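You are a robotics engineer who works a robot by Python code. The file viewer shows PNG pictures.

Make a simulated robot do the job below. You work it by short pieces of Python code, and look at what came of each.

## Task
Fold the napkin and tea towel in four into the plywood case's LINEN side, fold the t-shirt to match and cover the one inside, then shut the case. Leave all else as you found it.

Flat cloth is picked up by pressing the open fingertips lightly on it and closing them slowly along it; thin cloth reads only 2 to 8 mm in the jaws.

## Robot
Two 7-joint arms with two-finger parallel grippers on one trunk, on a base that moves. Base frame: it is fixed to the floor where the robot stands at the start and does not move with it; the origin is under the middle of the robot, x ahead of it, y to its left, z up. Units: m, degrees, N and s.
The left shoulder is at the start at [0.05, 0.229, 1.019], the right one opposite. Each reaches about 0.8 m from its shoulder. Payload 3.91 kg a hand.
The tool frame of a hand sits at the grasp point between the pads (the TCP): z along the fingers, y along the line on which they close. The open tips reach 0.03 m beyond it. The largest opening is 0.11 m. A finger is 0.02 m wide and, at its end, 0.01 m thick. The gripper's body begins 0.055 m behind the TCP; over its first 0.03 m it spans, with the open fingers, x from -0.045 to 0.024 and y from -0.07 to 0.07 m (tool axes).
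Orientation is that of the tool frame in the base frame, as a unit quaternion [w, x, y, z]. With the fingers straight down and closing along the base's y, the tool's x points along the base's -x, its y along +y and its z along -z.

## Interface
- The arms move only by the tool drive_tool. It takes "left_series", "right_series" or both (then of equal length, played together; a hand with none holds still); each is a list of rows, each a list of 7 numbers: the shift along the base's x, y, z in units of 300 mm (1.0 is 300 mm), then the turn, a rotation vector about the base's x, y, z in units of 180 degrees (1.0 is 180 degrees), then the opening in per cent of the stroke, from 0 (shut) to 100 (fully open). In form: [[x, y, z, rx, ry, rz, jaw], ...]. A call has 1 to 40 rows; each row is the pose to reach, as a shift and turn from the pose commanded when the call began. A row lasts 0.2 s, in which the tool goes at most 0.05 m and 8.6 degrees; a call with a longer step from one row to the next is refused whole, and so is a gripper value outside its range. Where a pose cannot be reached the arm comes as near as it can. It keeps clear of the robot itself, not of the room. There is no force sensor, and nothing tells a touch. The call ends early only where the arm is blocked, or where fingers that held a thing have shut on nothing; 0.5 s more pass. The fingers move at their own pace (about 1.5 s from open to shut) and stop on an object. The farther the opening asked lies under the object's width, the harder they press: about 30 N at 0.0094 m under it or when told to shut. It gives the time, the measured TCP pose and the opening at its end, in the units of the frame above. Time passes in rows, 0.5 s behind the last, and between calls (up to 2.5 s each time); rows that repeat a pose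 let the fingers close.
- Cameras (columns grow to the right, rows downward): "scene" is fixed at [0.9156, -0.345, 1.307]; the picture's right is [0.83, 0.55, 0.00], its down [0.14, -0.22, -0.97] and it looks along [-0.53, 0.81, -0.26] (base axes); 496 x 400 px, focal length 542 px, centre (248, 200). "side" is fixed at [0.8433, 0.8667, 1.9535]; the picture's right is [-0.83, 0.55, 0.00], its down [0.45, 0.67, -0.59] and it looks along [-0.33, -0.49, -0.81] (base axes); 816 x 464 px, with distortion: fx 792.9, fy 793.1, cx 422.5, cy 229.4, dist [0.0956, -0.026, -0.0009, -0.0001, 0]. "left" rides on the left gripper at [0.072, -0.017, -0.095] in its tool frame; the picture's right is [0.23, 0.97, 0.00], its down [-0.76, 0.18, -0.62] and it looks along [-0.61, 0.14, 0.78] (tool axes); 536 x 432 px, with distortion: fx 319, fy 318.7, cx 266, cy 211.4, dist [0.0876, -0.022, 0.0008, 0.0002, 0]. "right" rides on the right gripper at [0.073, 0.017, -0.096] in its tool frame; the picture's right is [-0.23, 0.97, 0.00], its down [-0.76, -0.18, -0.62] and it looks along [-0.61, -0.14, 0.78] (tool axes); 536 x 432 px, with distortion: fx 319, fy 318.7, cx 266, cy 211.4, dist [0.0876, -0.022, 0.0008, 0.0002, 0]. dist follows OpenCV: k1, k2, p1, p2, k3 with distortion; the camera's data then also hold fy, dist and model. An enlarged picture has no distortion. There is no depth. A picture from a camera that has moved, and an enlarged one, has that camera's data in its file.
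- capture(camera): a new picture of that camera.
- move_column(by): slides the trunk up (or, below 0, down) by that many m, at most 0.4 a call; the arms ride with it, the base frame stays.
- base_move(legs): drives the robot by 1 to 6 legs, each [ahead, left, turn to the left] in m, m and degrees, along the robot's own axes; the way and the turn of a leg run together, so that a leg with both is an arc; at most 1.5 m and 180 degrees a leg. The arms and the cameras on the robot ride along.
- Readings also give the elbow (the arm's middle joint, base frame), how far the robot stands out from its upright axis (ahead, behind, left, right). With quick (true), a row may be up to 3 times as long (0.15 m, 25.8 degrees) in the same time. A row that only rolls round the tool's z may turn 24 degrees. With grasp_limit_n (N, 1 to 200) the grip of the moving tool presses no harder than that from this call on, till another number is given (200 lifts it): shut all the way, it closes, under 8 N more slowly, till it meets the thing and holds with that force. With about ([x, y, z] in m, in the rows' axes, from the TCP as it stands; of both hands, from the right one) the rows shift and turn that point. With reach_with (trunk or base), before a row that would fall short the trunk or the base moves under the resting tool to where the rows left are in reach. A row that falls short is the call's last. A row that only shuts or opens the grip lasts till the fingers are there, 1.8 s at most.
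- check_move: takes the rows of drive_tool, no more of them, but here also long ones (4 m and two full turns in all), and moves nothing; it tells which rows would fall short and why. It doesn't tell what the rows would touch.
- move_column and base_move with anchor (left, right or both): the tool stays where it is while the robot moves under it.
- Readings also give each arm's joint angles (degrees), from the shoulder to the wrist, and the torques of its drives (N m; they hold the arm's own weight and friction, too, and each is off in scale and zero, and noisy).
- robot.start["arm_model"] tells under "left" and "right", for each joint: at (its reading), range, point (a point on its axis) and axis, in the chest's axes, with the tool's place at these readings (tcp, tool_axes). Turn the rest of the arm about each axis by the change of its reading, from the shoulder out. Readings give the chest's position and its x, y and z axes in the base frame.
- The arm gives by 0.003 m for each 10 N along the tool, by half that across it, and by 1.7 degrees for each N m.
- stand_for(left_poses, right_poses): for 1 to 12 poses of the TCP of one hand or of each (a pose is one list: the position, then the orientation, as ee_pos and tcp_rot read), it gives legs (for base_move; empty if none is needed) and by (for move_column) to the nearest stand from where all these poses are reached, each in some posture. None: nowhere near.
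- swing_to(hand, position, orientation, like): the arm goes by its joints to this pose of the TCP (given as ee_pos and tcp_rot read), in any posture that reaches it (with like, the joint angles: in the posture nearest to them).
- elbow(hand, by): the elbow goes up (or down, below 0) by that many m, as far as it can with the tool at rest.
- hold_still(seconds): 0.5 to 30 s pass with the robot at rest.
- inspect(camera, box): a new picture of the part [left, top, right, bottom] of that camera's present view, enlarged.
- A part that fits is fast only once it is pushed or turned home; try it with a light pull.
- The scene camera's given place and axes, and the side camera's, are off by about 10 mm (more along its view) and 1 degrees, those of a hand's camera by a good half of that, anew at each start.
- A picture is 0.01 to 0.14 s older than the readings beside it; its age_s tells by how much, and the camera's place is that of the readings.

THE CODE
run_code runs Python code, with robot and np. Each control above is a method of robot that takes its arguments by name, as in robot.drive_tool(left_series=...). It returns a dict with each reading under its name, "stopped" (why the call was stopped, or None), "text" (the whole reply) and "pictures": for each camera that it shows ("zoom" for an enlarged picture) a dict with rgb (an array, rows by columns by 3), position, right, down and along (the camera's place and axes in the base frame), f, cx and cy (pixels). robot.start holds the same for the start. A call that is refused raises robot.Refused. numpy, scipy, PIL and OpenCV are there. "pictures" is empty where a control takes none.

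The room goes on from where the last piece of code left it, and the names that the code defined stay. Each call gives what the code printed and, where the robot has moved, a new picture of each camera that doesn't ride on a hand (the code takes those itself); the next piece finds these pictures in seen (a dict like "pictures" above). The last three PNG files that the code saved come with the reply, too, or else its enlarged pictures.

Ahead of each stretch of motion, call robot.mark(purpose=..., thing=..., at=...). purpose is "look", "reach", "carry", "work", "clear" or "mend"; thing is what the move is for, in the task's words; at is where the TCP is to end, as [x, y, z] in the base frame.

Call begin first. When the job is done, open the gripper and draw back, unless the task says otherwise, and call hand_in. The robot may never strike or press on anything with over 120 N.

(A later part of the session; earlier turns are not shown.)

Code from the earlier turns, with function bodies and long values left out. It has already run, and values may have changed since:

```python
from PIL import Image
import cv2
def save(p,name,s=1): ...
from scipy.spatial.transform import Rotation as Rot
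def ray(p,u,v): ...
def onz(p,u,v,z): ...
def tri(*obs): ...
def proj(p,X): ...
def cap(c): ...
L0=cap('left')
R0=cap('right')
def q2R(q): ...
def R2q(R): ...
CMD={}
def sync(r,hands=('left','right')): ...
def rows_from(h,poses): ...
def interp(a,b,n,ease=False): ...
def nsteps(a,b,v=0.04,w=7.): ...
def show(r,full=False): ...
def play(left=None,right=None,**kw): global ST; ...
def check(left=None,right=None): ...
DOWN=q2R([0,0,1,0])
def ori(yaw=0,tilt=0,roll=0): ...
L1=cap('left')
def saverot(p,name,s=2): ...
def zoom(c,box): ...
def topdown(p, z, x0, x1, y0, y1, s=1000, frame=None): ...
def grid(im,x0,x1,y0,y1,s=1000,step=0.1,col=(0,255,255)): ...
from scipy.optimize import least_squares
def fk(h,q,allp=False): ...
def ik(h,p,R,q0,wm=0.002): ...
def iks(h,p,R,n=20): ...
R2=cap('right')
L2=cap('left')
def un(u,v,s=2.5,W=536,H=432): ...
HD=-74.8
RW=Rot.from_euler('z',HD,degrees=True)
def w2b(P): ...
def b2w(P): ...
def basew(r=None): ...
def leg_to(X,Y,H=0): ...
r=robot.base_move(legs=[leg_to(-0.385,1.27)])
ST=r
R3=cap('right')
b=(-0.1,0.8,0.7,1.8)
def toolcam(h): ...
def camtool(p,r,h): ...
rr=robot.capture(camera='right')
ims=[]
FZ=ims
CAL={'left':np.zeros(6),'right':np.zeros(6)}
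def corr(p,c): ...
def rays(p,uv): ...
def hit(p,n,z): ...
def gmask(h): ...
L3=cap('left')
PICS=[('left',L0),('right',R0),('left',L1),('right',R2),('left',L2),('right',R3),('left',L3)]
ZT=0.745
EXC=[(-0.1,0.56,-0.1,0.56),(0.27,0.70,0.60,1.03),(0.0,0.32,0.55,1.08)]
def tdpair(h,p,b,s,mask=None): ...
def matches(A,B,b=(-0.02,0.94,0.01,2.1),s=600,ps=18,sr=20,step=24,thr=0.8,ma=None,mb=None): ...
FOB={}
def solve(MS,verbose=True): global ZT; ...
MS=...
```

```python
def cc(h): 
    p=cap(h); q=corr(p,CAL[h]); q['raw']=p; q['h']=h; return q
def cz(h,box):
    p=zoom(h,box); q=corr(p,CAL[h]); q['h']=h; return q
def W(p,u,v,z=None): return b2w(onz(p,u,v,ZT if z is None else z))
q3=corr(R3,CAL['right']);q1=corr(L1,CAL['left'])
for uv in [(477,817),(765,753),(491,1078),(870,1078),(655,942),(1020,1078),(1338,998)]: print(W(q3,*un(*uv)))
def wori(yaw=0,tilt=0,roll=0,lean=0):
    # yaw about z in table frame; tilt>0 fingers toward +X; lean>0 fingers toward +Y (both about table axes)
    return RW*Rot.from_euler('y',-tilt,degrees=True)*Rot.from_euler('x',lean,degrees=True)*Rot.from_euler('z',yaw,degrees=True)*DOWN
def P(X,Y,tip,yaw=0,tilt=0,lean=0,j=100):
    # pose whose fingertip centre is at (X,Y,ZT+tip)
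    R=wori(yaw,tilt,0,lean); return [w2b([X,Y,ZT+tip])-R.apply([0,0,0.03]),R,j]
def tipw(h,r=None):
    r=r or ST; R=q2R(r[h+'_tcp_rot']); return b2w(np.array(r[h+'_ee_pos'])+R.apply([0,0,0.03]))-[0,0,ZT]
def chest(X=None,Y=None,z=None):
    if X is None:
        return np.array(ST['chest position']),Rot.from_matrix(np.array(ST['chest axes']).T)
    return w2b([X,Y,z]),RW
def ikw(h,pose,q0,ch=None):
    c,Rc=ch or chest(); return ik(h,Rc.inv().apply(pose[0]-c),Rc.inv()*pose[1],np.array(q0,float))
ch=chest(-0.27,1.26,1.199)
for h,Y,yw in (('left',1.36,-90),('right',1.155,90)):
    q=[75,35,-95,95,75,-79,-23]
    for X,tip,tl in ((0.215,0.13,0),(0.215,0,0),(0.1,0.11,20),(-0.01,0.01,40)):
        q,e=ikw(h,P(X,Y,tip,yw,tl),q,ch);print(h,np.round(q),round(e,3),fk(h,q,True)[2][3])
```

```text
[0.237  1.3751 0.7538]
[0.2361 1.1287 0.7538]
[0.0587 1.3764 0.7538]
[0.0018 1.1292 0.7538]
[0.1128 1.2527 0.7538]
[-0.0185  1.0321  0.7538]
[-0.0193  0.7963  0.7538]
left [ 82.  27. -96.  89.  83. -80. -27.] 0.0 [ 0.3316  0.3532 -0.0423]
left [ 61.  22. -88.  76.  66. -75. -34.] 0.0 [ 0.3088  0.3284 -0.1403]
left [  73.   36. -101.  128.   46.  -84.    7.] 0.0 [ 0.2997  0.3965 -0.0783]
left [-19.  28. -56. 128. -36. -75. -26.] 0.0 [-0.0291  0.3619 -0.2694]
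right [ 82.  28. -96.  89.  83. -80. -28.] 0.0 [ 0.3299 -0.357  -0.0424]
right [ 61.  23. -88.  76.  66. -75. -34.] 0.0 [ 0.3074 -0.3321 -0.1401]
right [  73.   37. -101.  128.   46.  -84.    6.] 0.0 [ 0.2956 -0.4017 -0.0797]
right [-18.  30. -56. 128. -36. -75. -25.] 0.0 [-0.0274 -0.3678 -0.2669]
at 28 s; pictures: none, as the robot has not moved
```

```python
robot.mark(purpose='reach',thing='napkin',at=P(0.225,1.353,0.12,-90)[0].tolist())
r=robot.base_move(legs=[leg_to(-0.31,1.253)]); ST=r; sync(r); print(basew())
def swing(h,pose,like):
    global ST
    q,e=ikw(h,pose,like)
    r=robot.swing_to(hand=h,position=pose[0].tolist(),orientation=R2q(pose[1]),like=[float(a) for a in q]);ST=r
    CMD[h]=[pose[0],pose[1],CMD[h][2]];show(r);return r
like=[82,27,-96,89,83,-80,-27]
r=swing('left',P(0.215,1.37,0.16,-90),like)
robot.mark(purpose='reach',thing='napkin',at=P(0.215,1.135,0.16,90)[0].tolist())
r=swing('right',P(0.215,1.135,0.16,90),like)
L4=cc('left');R4=cc('right');saverot(L4,'a.png',2);saverot(R4,'b.png',2)
```

```text
[-0.3092  1.2536  0.2   ]
t 33.8 stopped None base [1.4957, 1.4169, -74.6] chest z 1.1978
  left [1.7456, 0.9413, 0.9435] err [ 0.0002 -0.0004 -0.0003] rerr 0.1 w 0.11 q [83.8, 26.2, -92.3, 80.2, 85.3, -84.1, -35.6]
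  right [1.6097, 1.0204, 1.3112] err [ 0.0001 -0.0007 -0.0001] rerr 0.0 w 0.11 q [143.7, 3.6, -113.3, 67.2, -34.5, 98.4, -123.8]
t 38.5 stopped None base [1.4957, 1.4169, -74.6] chest z 1.1992
  left [1.7458, 0.9414, 0.9437] err [ 0.0004 -0.0003 -0.0001] rerr 0.2 w 0.11 q [83.6, 26.3, -92.3, 80.2, 85.2, -84.0, -35.6]
  right [1.5183, 0.8803, 0.9438] err [-0.0004  0.0002  0.    ] rerr 0.3 w 0.11 q [83.7, 26.2, -92.4, 80.3, 85.3, -84.1, -35.5]
at 38 s; pictures: scene, side, a.png, b.png
```

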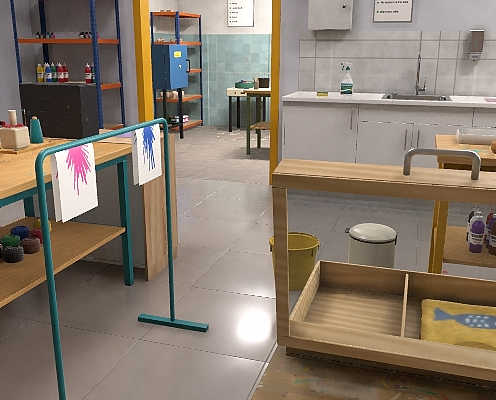

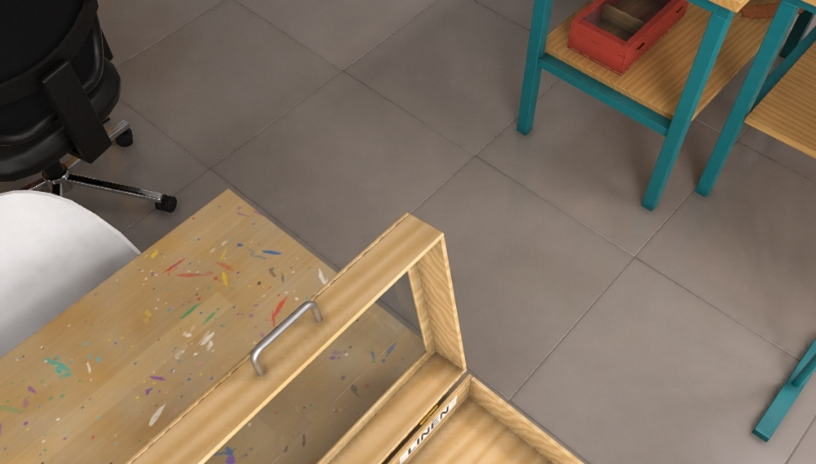

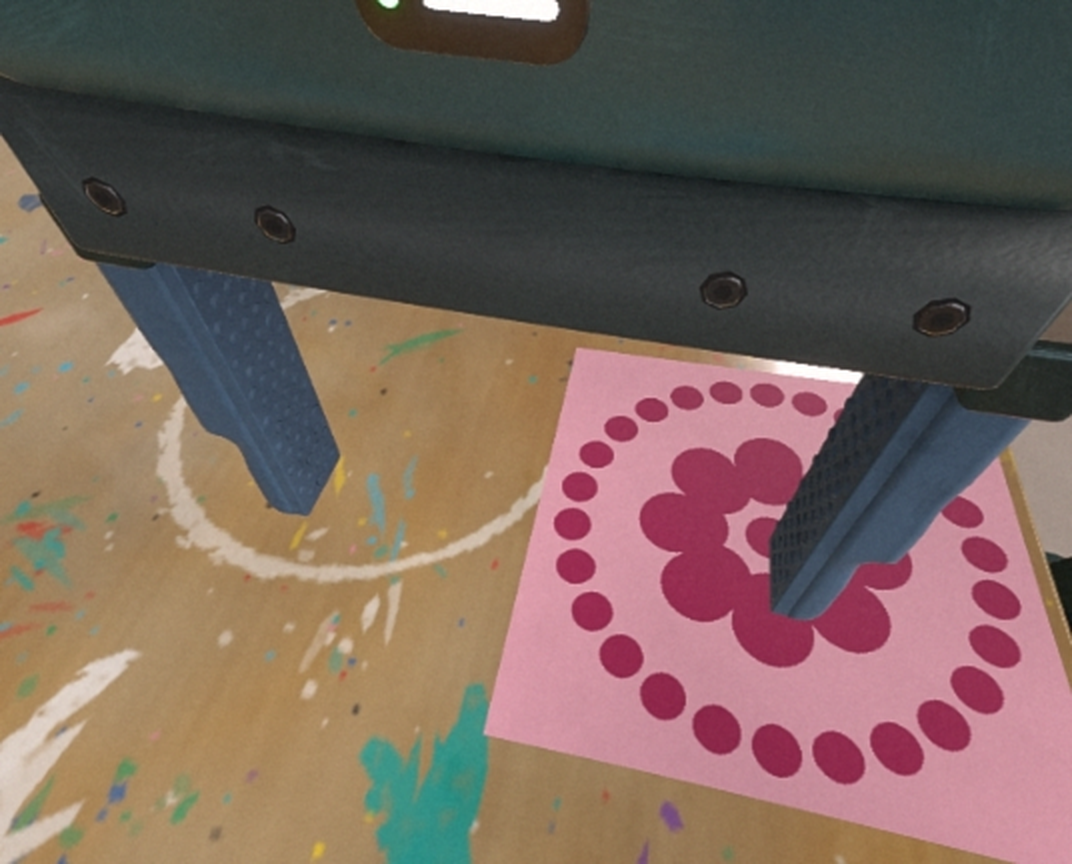

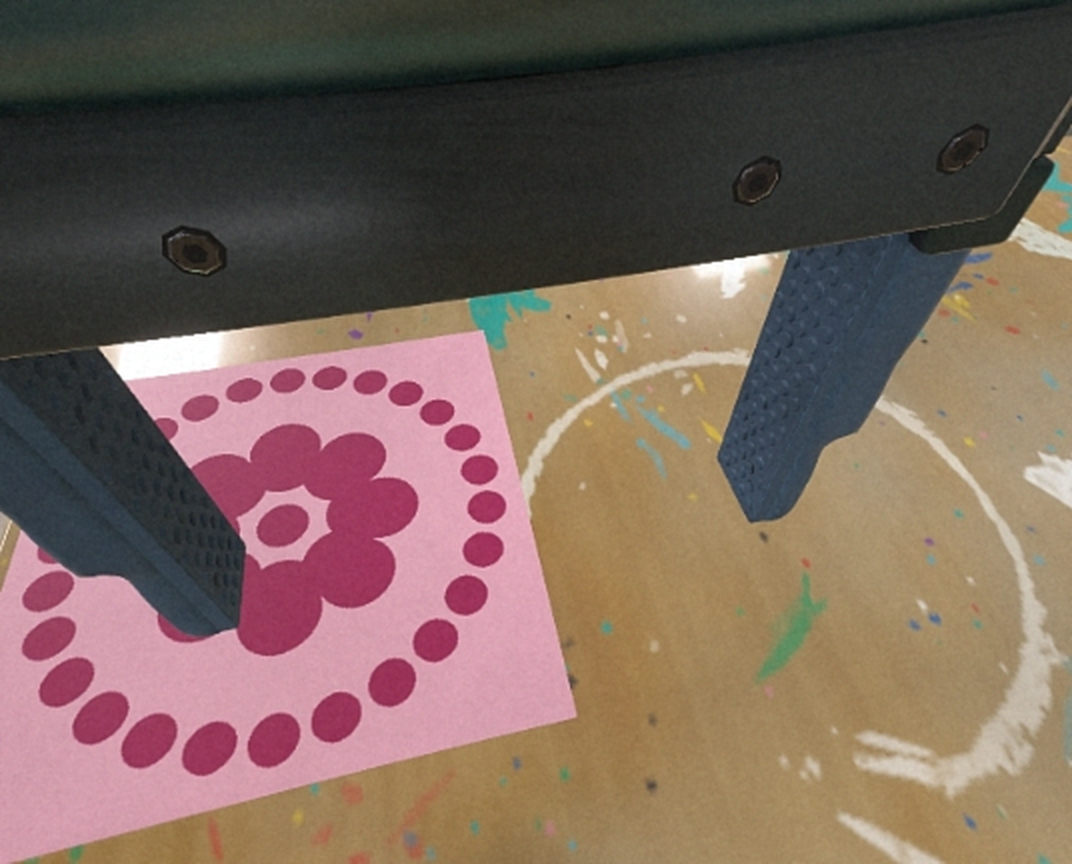

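```python
PICS+= [('left',L4['raw']),('right',R4['raw'])]
for it in range(2):
    for i in range(len(PICS)):
        for j in (7,8):
            if i<j: MS[(i,j)]=matches(PICS[i],PICS[j])
    X_=solve(MS,it==1)
print(X_[16:].reshape(-1,6)*[1000,1000,1000,57,57,57])
L4=cc('left');R4=cc('right')
print(W(L4,*un(486,735,2)),W(L4,*un(577,348,2)),W(R4,*un(484,330,2)),W(R4,*un(576,717,2)))
print(tipw('left'),tipw('right'))
```

```text
L [ -1.45     1.004  -12.5828] [0.1028 0.1419 0.4318] R [-10.5426  -0.9804   0.2906] [-0.4533  0.8592 -0.3971] ZT 0.7515209378845621 +- 0.0016151219954627413 [0.0097 0.0299 0.0552]
left finger px [-0.   0.2 -0.1  0.5  0.1 -0.2 -0.2 -0.6]
right finger px [-0.1 -0.5 -0.1 -0.5  0.1  0.4  0.1  0.5]
2 4 18 med mm 0.7
2 5 54 med mm 1.3
4 5 52 med mm 0.4
4 6 33 med mm 1.4
2 7 11 med mm 1.2
2 8 18 med mm 1.2
5 7 19 med mm 1.3
5 8 31 med mm 0.5
7 8 23 med mm 1.2
L [ -1.4656   1.0376 -12.7777] [0.1074 0.1476 0.4259] R [-10.5669  -0.9006   0.1061] [-0.4321  0.8629 -0.4039] ZT 0.7511581440612397 +- 0.0016183743944438147 [0.0097 0.0299 0.0553]
[[-0.      0.      0.     -0.     -0.      0.    ]
 [ 0.      0.     -0.     -0.      0.      0.    ]
 [ 0.8329 -1.4281  0.0904 -0.0659  0.022  -0.1544]
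 [-0.      0.     -0.     -0.      0.     -0.    ]
 [ 1.7897 -0.4469  0.7553  0.0436  0.1158 -0.0963]
 [ 1.5056  2.0372  0.4797 -0.2499  0.1004 -0.0094]
 [ 0.9952 -0.2895 -1.2371  0.0985  0.0989  0.0458]
 [-0.2059  2.1441 -1.7024 -0.0869 -0.1604  0.4095]
 [-0.7901 -2.116  -0.3002  0.1878  0.0467 -0.2618]]
[0.2358 1.3822 0.7512] [0.2436 1.1361 0.7512] [0.2406 1.3868 0.7512] [0.2395 1.1347 0.7512]
[0.2154 1.3702 0.1625] [0.2146 1.1346 0.1626]
at 38 s; pictures: none, as the robot has not moved
```

```python
def path(h,*wps,v=0.04,w=7.,start=None):
    out=[];a=start or CMD[h]
    for b in wps:
        n=nsteps(a,b,v,w) if len(b)==3 else b[3]
        out+=interp(a,b[:3],n);a=b[:3]
    return out
def tips():
    print('tips L',tipw('left'),'R',tipw('right'),'torq',ST['left_joint torques'],ST['right_joint torques'])
robot.mark(purpose='reach',thing='napkin',at=P(0.226,1.360,0,-90)[0].tolist())
l=path('left',P(0.226,1.360,0.02,-90,j=33)+[5],P(0.226,1.360,0.005,-90,j=33)+[1],P(0.226,1.360,-0.002,-90,j=33)+[2])
r_=path('right',P(0.2295,1.157,0.02,90,j=33)+[5],P(0.2295,1.157,0.005,90,j=33)+[1],P(0.2295,1.157,-0.002,90,j=33)+[2])
tips()
r=play(l,r_);tips()
def both(s=2):
    a,b=cc('left'),cc('right');saverot(a,'a.png',s);saverot(b,'b.png',s);return a,b
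L5,R5=both()
```

```text
tips L [0.2154 1.3702 0.1625] R [0.2146 1.1346 0.1626] torq [13.87, -0.77, 4.69, 0.06, -0.1, -0.07, 0.05] [10.9, -0.25, 8.64, -0.34, 0.02, -0.15, 0.01]
t 40.6 stopped None base [1.4957, 1.4169, -74.7] chest z 1.1982
  left [1.7388, 0.9284, 0.7795] err [ 0.0001 -0.0001  0.0003] rerr 0.4 w 0.0362 q [68.4, 15.7, -97.4, 58.5, 78.3, -68.5, -43.5]
  right [1.5436, 0.8712, 0.7816] err [-0.0001 -0.0007  0.0024] rerr 0.4 w 0.0364 q [68.7, 13.4, -97.2, 56.0, 79.0, -68.9, -43.8]
tips L [ 0.2261  1.3603 -0.0017] R [0.23   1.1567 0.0004] torq [13.63, -1.19, 3.4, 0.16, -0.11, 0.0, -0.03] [8.91, -1.13, 5.7, -0.15, 0.0, 0.44, 0.04]
at 41 s; pictures: scene, side, a.png, b.png
```

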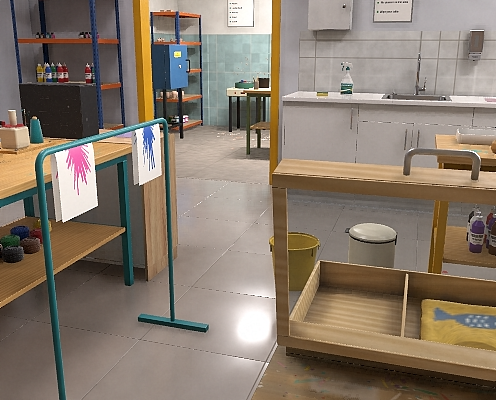

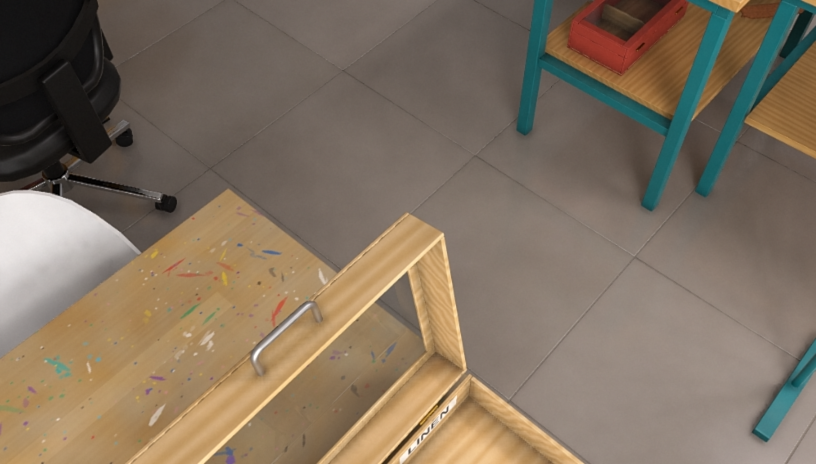

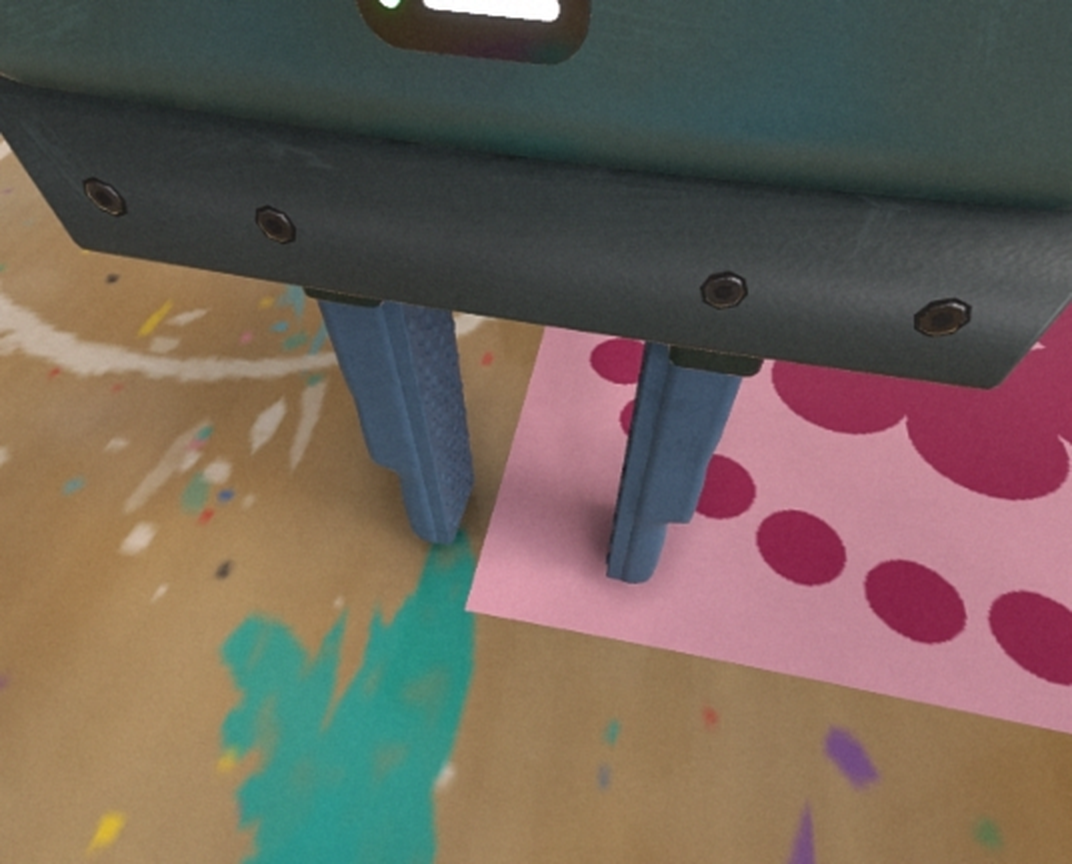

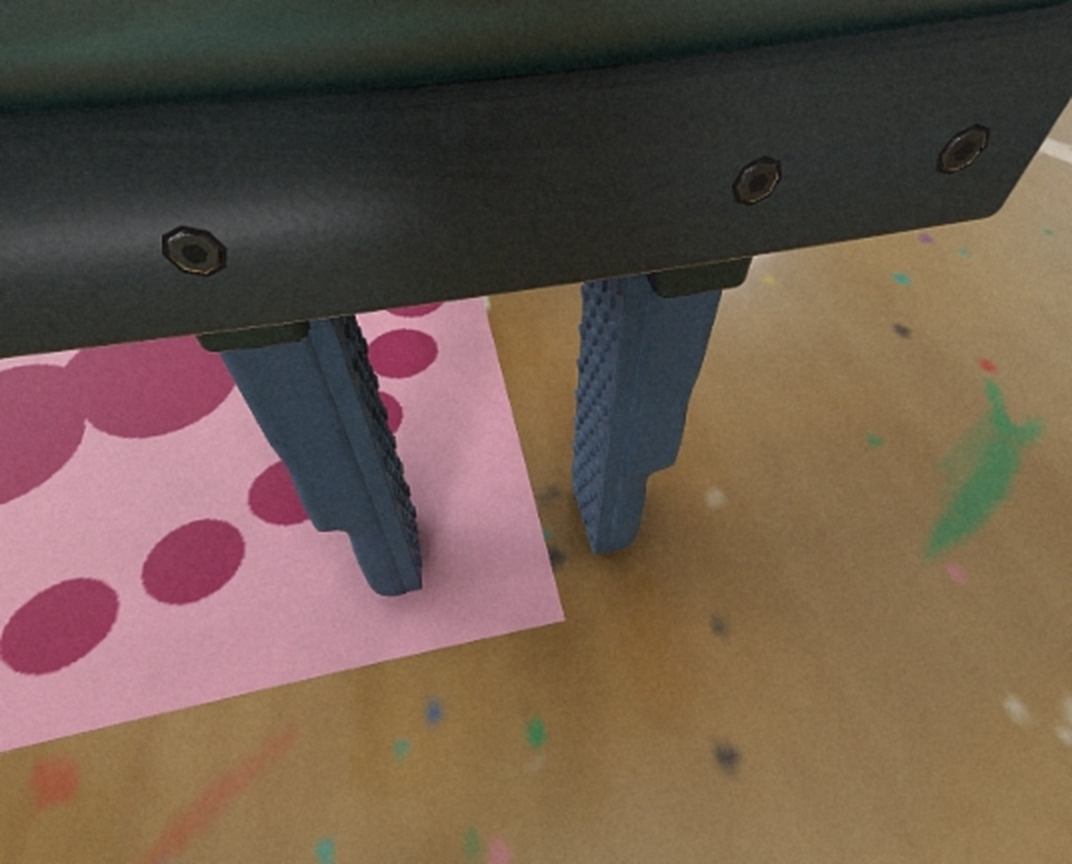

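```python
robot.mark(purpose='work',thing='napkin',at=P(0.21,1.360,0,-90)[0].tolist())
l=path('left',P(0.226,1.360,-0.004,-90,j=33)+[1],P(0.210,1.360,-0.004,-90,j=0)+[8],P(0.210,1.360,-0.004,-90,j=0)+[1])
r_=path('right',P(0.2295,1.157,-0.002,90,j=33)+[1],P(0.2135,1.157,-0.002,90,j=0)+[8],P(0.2135,1.157,-0.002,90,j=0)+[1])
r=play(l,r_);tips()
L5,R5=both()
```

```text
t 42.9 stopped None base [1.4957, 1.4169, -74.6] chest z 1.1981
  left [1.7351, 0.9438, 0.7781] err [ 0.0006 -0.0001  0.0009] rerr 0.4 w 0.0 q [68.0, 18.5, -97.7, 64.6, 76.7, -68.0, -40.0]
  right [1.5404, 0.8858, 0.782] err [ 0.0009 -0.0015  0.0028] rerr 0.1 w 0.0017 q [68.6, 16.1, -97.8, 62.3, 77.2, -68.6, -39.9]
tips L [ 0.2103  1.3604 -0.0031] R [0.2153 1.1575 0.0008] torq [12.02, -0.28, 2.94, 0.52, -0.01, -0.24, 0.01] [7.93, -0.31, 5.44, 0.25, 0.05, -0.25, -0.01]
at 43 s; pictures: scene, side, a.png, b.png
```

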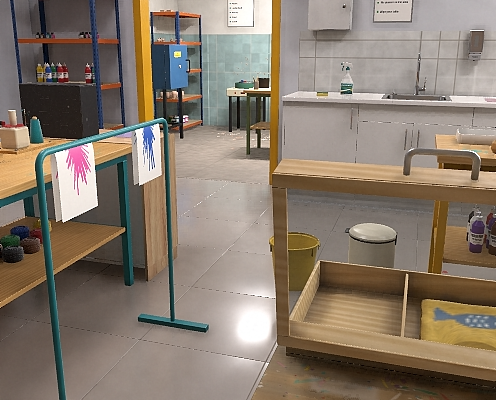

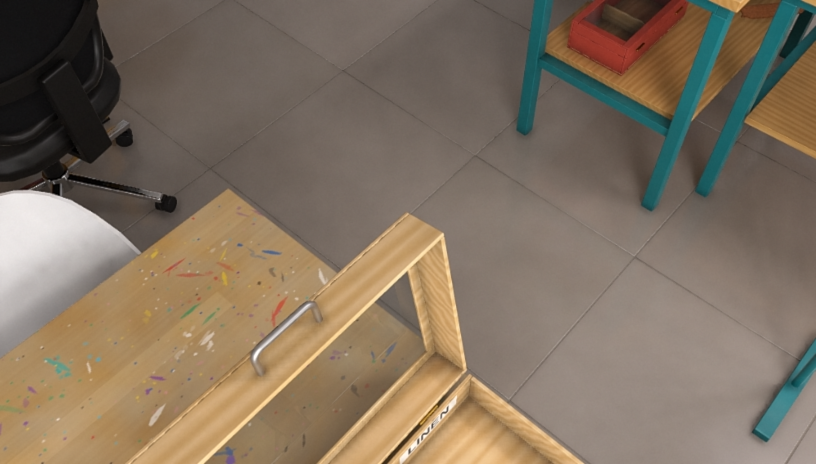

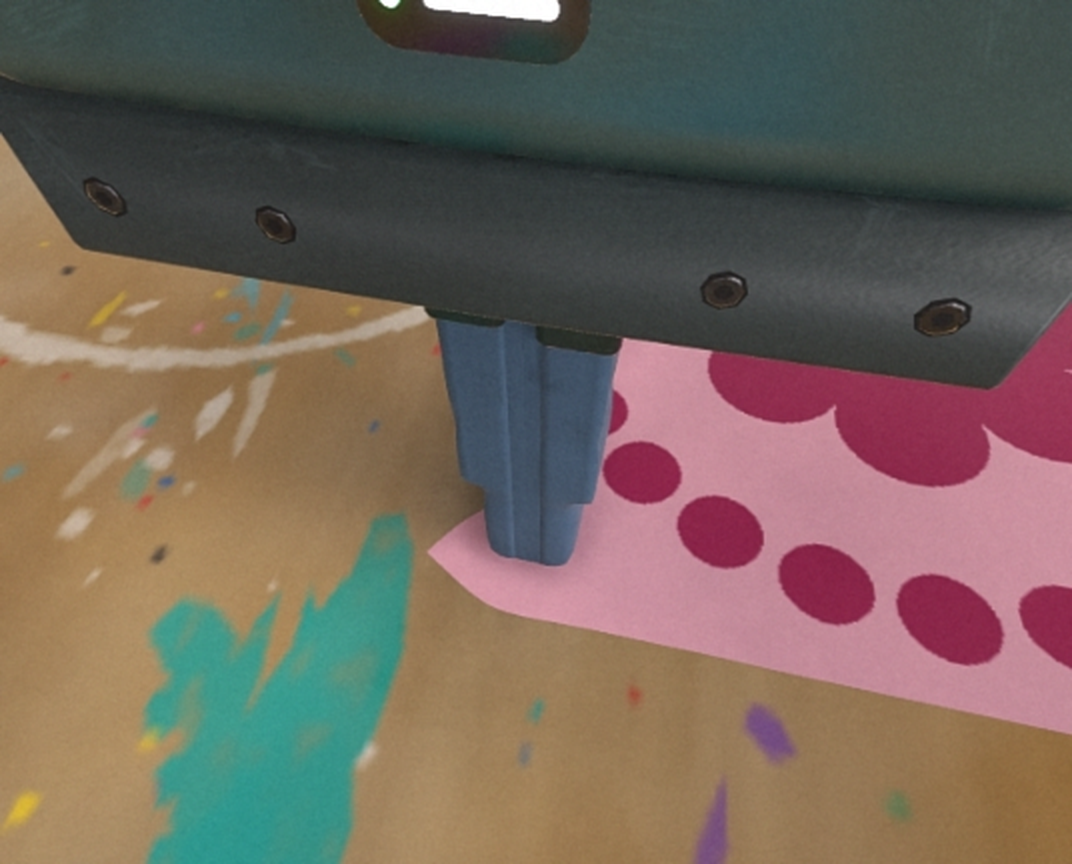

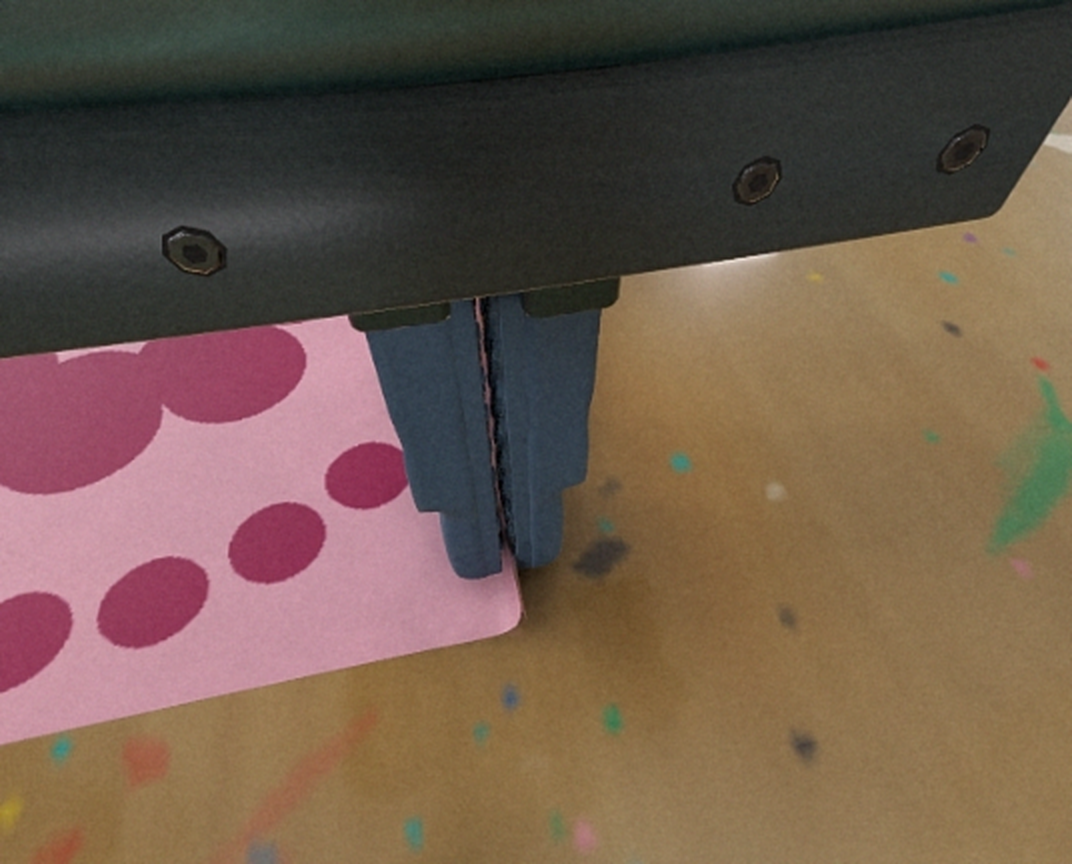

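```python
robot.mark(purpose='mend',thing='napkin',at=P(0.21,1.360,-0.006,-90)[0].tolist())
l=path('left',P(0.212,1.360,0.012,-90,j=0)+[1],P(0.226,1.360,0.012,-90,j=33)+[3],P(0.226,1.360,-0.0065,-90,j=33)+[2],P(0.226,1.360,-0.0065,-90,j=33)+[1],P(0.210,1.360,-0.0065,-90,j=0)+[8],P(0.210,1.360,-0.0065,-90,j=0)+[1])
r=play(l);tips()
L5,R5=both()
```

```text
t 46.2 stopped None base [1.4957, 1.4169, -74.6] chest z 1.1986
  left [1.7341, 0.9422, 0.7781] err [-0.0004 -0.0017  0.0034] rerr 0.3 w 0.0 q [68.3, 18.0, -98.2, 63.9, 77.0, -67.8, -40.0]
  right [1.5403, 0.8859, 0.782] err [ 0.0008 -0.0014  0.0028] rerr 0.1 w 0.0017 q [68.5, 16.0, -97.8, 62.2, 77.2, -68.6, -39.9]
tips L [ 0.2117  1.3591 -0.0031] R [0.2151 1.1574 0.0008] torq [10.5, -0.22, 2.34, 0.82, 0.07, -0.12, 0.06] [8.56, -0.07, 4.97, 0.4, -0.01, -0.06, 0.06]
at 46 s; pictures: scene, side, a.png, b.png
```

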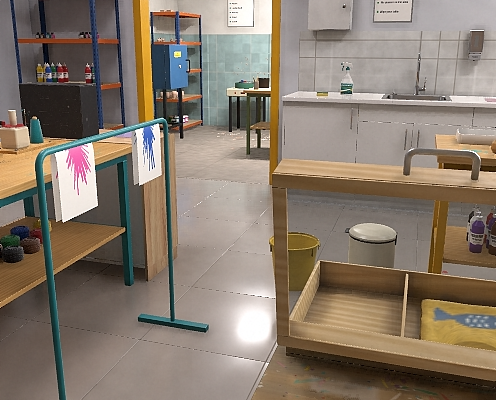

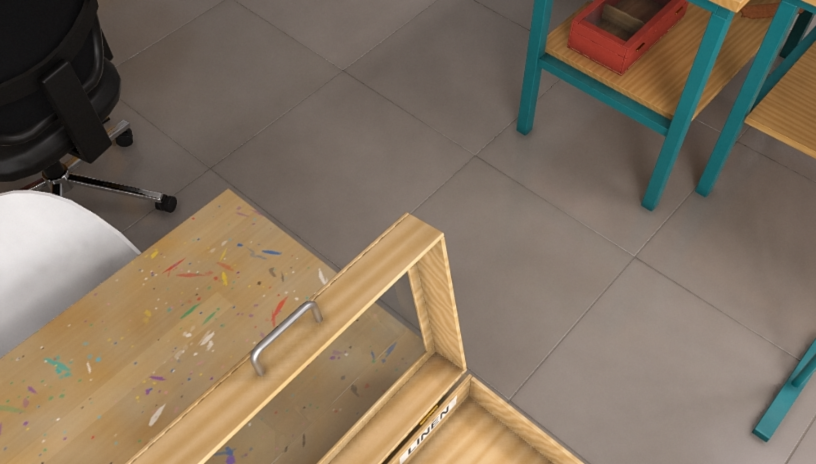

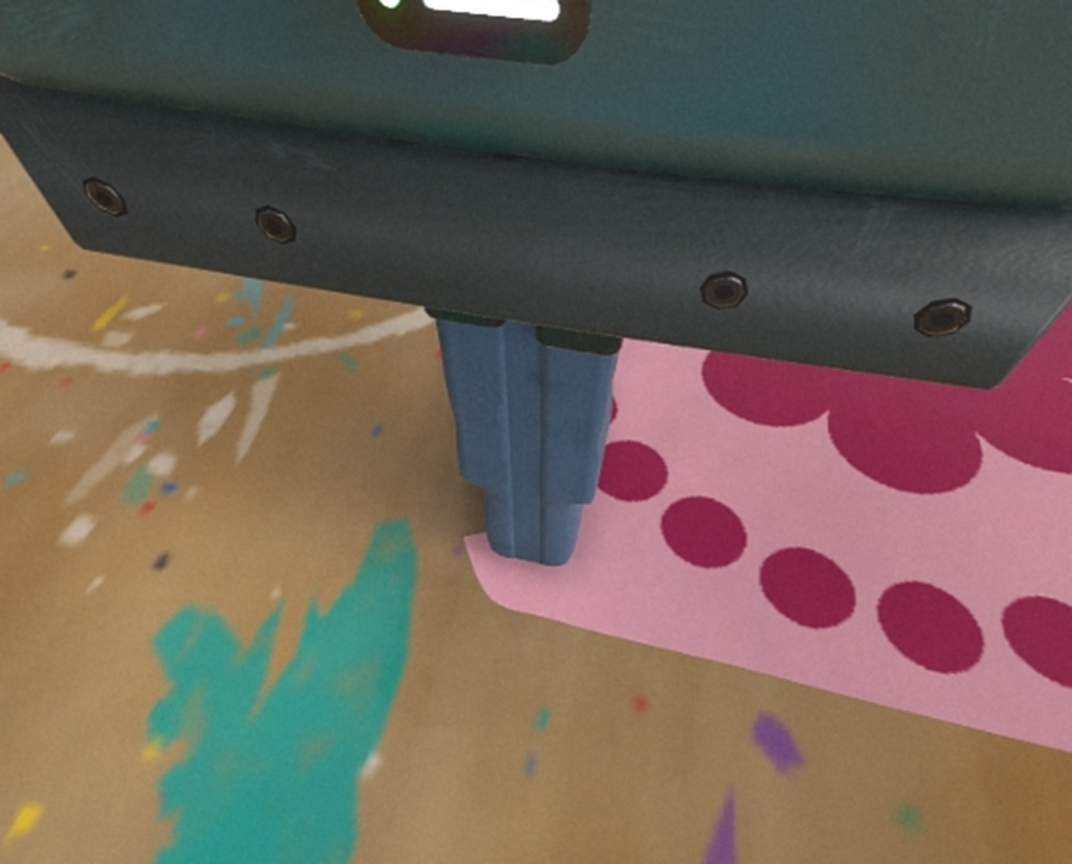

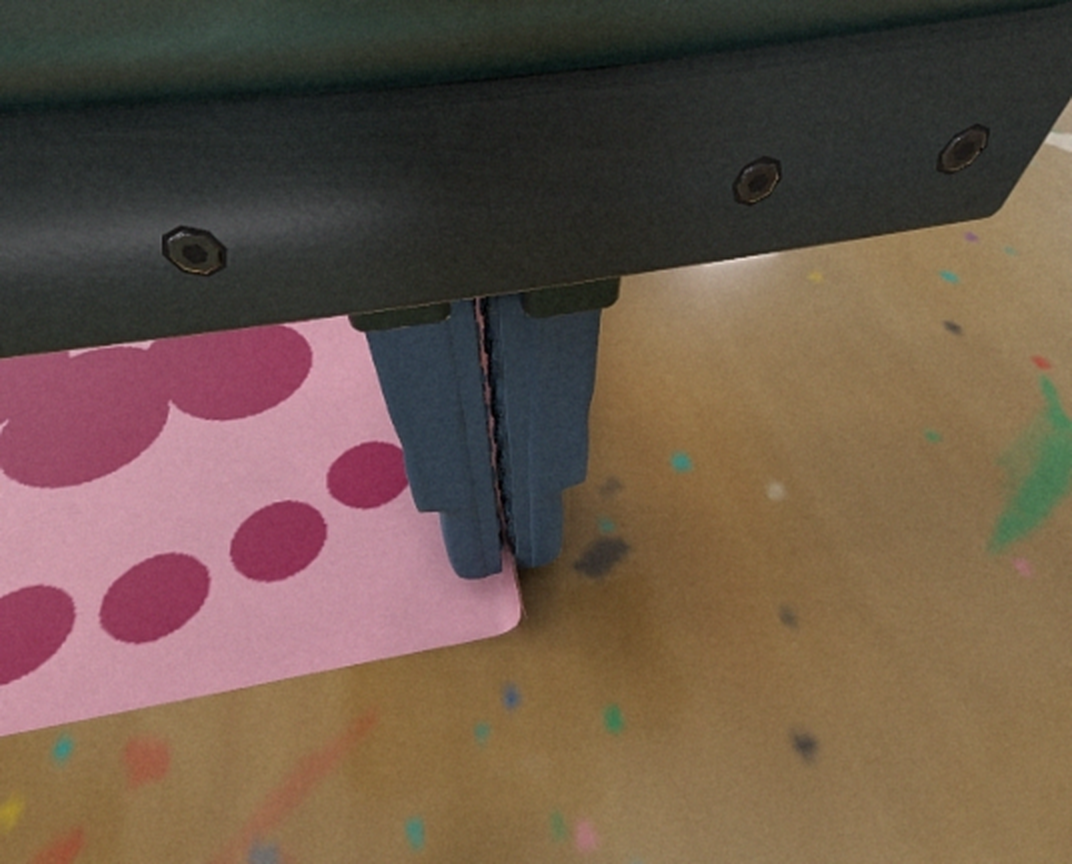

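```python
Za=cz('left',[235,110,325,190]);saverot(Za,'c.png',1.5)
robot.mark(purpose='work',thing='napkin',at=P(0.20,1.360,0.035,-90,5)[0].tolist())
DZ={'left':-0.0031,'right':0.0005}
l=path('left',P(0.203,1.360,0.035+DZ['left'],-90,5,j=0)+[3])
r_=path('right',P(0.206,1.157,0.035+DZ['right'],90,5,j=0)+[3])
r=play(l,r_);tips()
L5,R5=both()
```

```text
t 47.3 stopped None base [1.4957, 1.4169, -74.6] chest z 1.1984
  left [1.7323, 0.9531, 0.8137] err [ 0.0003 -0.0001  0.0008] rerr 0.3 w 0.0 q [71.6, 23.6, -98.4, 77.6, 71.9, -68.9, -31.1]
  right [1.5373, 0.8966, 0.8171] err [ 0.0005 -0.0005  0.0006] rerr 0.3 w 0.0017 q [71.8, 21.8, -98.1, 76.4, 71.8, -69.2, -30.5]
tips L [0.2031 1.3603 0.0326] R [0.2067 1.1574 0.0361] torq [13.03, -0.81, 4.27, 0.92, -0.26, 0.01, 0.08] [10.03, -0.47, 8.11, 0.43, -0.02, 0.01, 0.01]
at 47 s; pictures: scene, side, c.png, a.png, b.png
```

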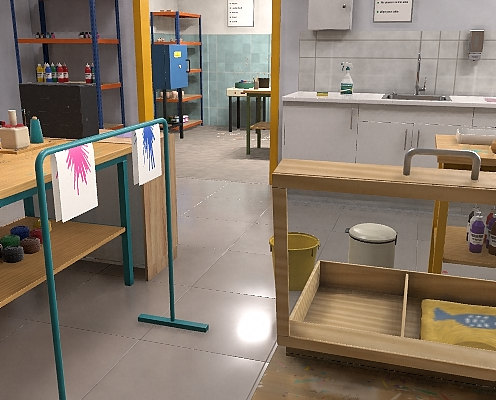

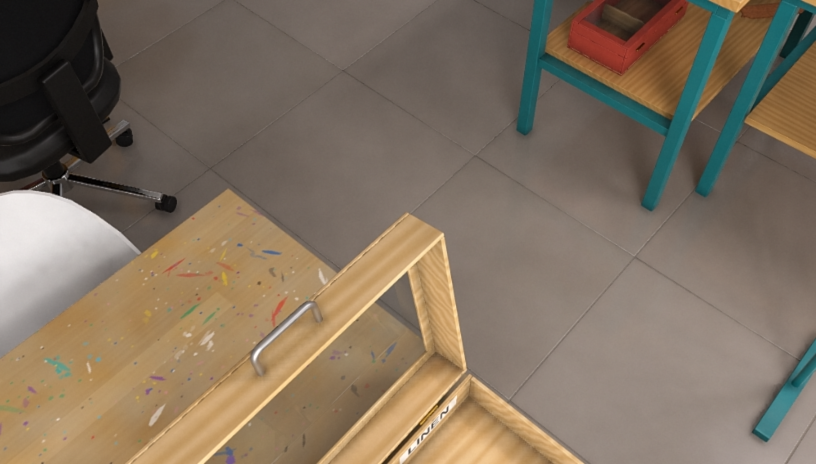

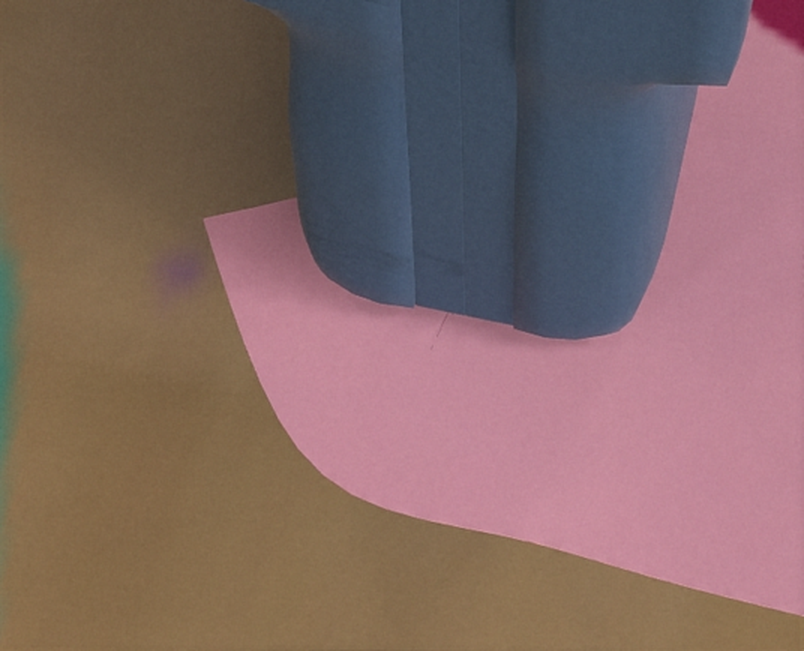

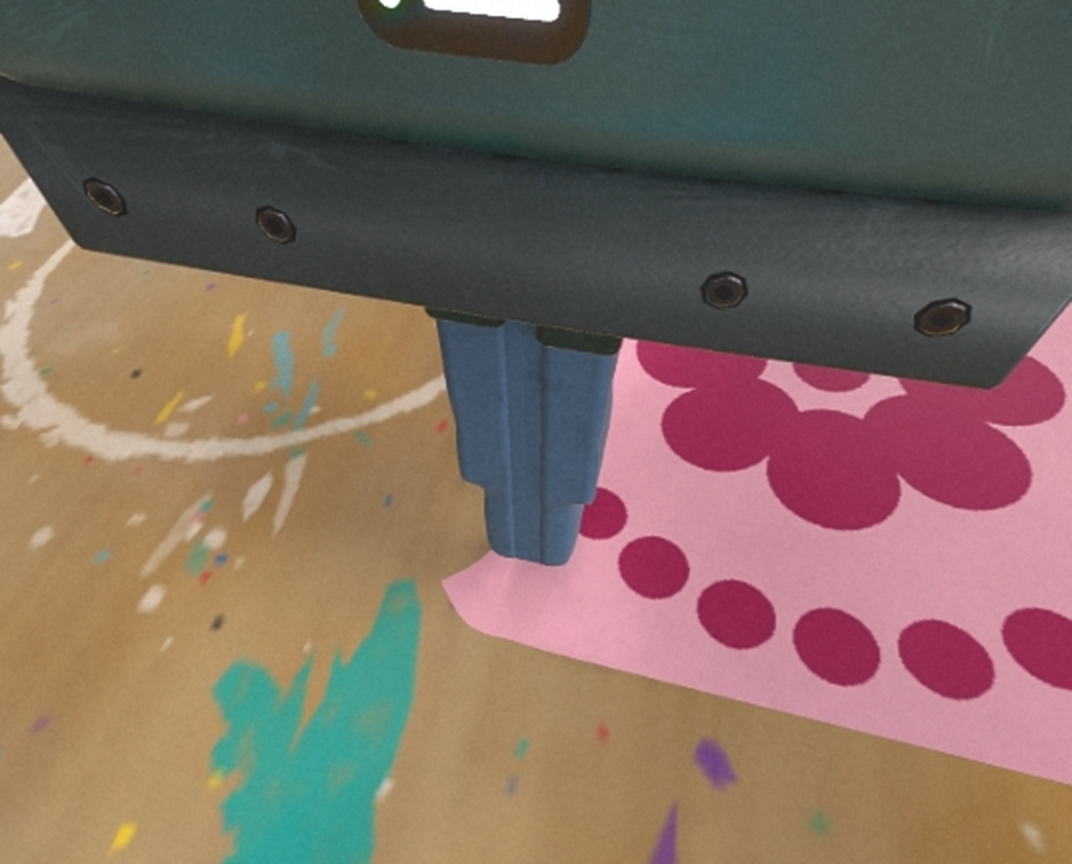

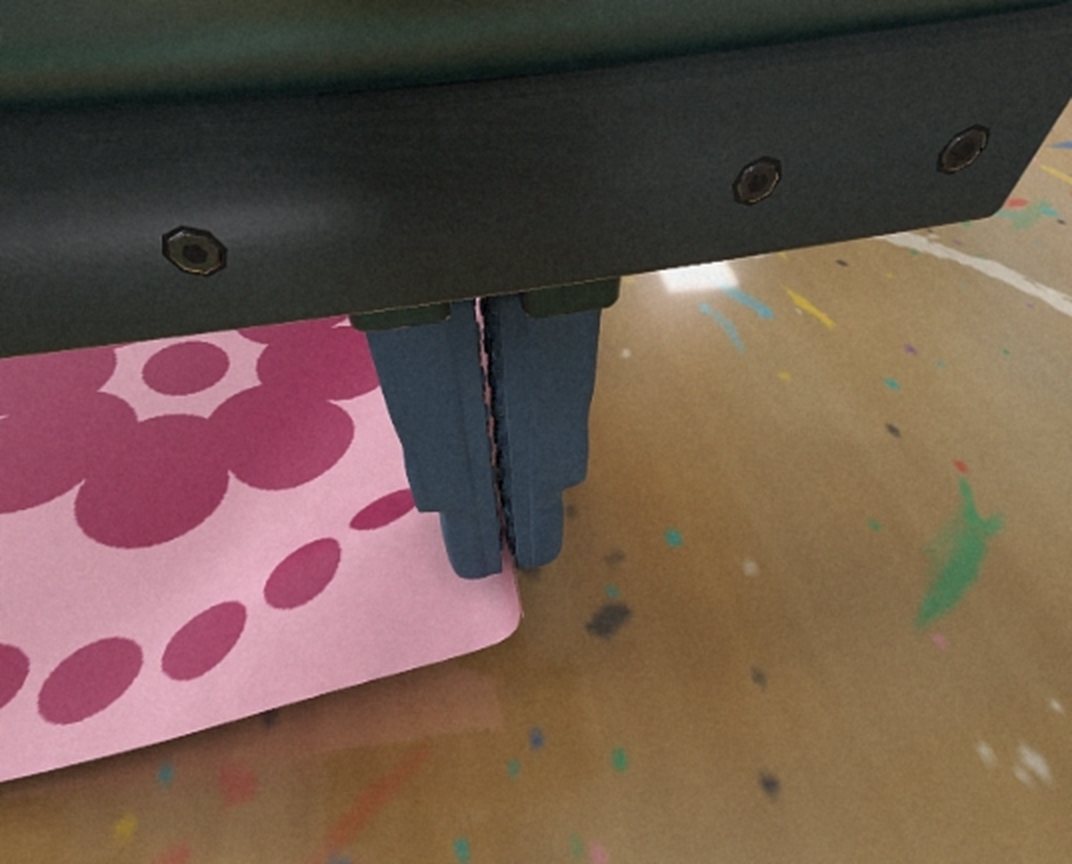

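```python
Za=cz('left',[200,70,370,210]);saverot(Za,'a.png',2)
for uv in [(442,581),(478,629),(490,552),(1070,783),(653,567),(736,614),(836,648),(945,659)]: print(W(L5,*un(*uv,2)))
print()
for uv in [(662,697),(715,729),(777,750),(838,757),(621,655)]: print(W(L4,*un(*uv,2)))
b=(0.05,0.32,1.15,1.45)
Image.fromarray(np.hstack([grid(topdown(p,ZT,*b,s=2000,frame=w2b),*b,s=2000,step=0.05) for p in (L4,L5)])).save('b.png')
```

```text
[0.2327 1.3642 0.7512]
[0.2182 1.376  0.7512]
[0.2214 1.3526 0.7512]
[0.0836 1.3828 0.7512]
[0.1739 1.3489 0.7512]
[0.1511 1.3587 0.7512]
[0.1272 1.3629 0.7512]
[0.103  1.3603 0.7512]

[0.1637 1.3493 0.7512]
[0.1403 1.3571 0.7512]
[0.1149 1.359  0.7512]
[0.0907 1.3555 0.7512]
[0.1841 1.3351 0.7512]
at 47 s; pictures: a.png, b.png
```

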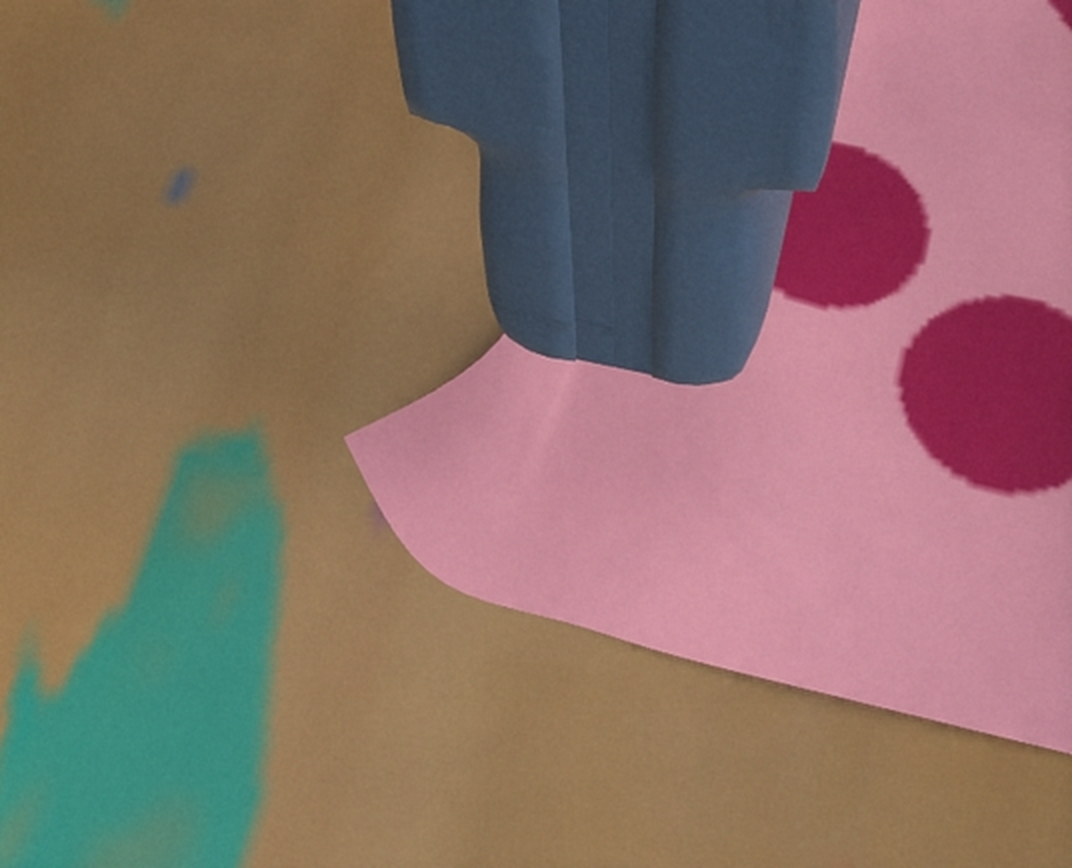

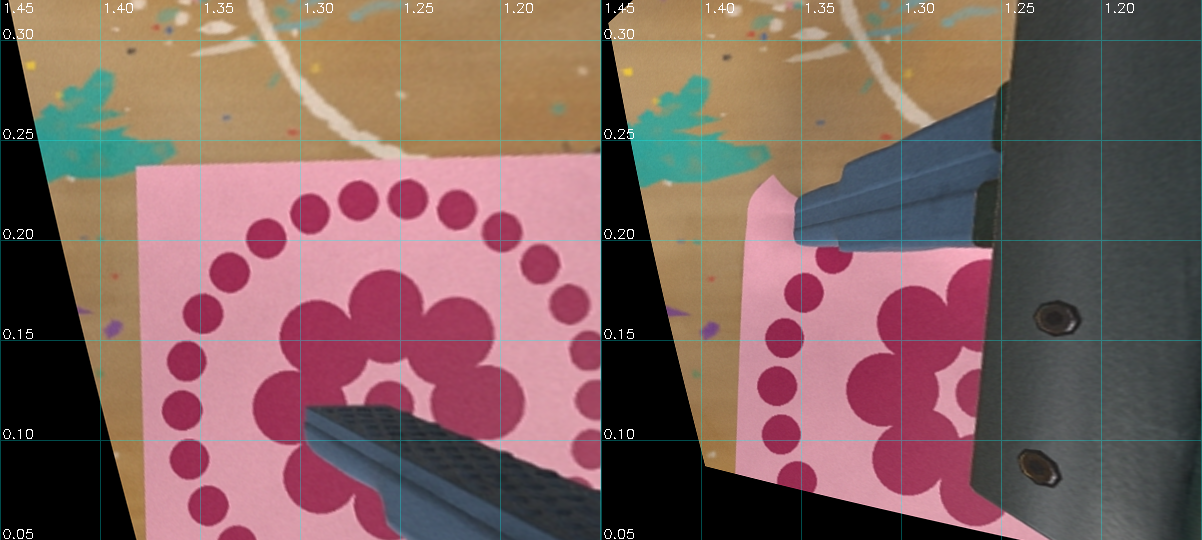

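```python
robot.mark(purpose='mend',thing='napkin',at=P(0.19,1.355,-0.006,-90)[0].tolist())
l=path('left',P(0.210,1.355,0.012,-90,j=50)+[4],P(0.210,1.355,-0.0058,-90,j=50)+[2],P(0.210,1.355,-0.0058,-90,j=50)+[1],P(0.190,1.355,-0.0058,-90,j=0)+[10],P(0.190,1.355,-0.0058,-90,j=0)+[1])
r=play(l);tips()
L5,R5=both()
```

```text
t 51.4 stopped None base [1.4957, 1.4169, -74.6] chest z 1.1989
  left [1.7237, 0.9601, 0.7783] err [-0.0007 -0.0018  0.0029] rerr 0.2 w 0.0017 q [68.3, 19.9, -99.3, 70.0, 75.5, -67.7, -35.6]
  right [1.5366, 0.8971, 0.8169] err [-0.0002  0.      0.0004] rerr 0.2 w 0.0017 q [71.7, 21.9, -98.1, 76.4, 71.8, -69.2, -30.6]
tips L [ 0.1916  1.3538 -0.0029] R [0.206  1.1568 0.0359] torq [9.95, -0.22, 2.22, 0.93, 0.03, -0.08, 0.07] [10.24, 0.24, 8.21, 0.77, -0.09, 0.07, 0.03]
at 51 s; pictures: scene, side, a.png, b.png
```

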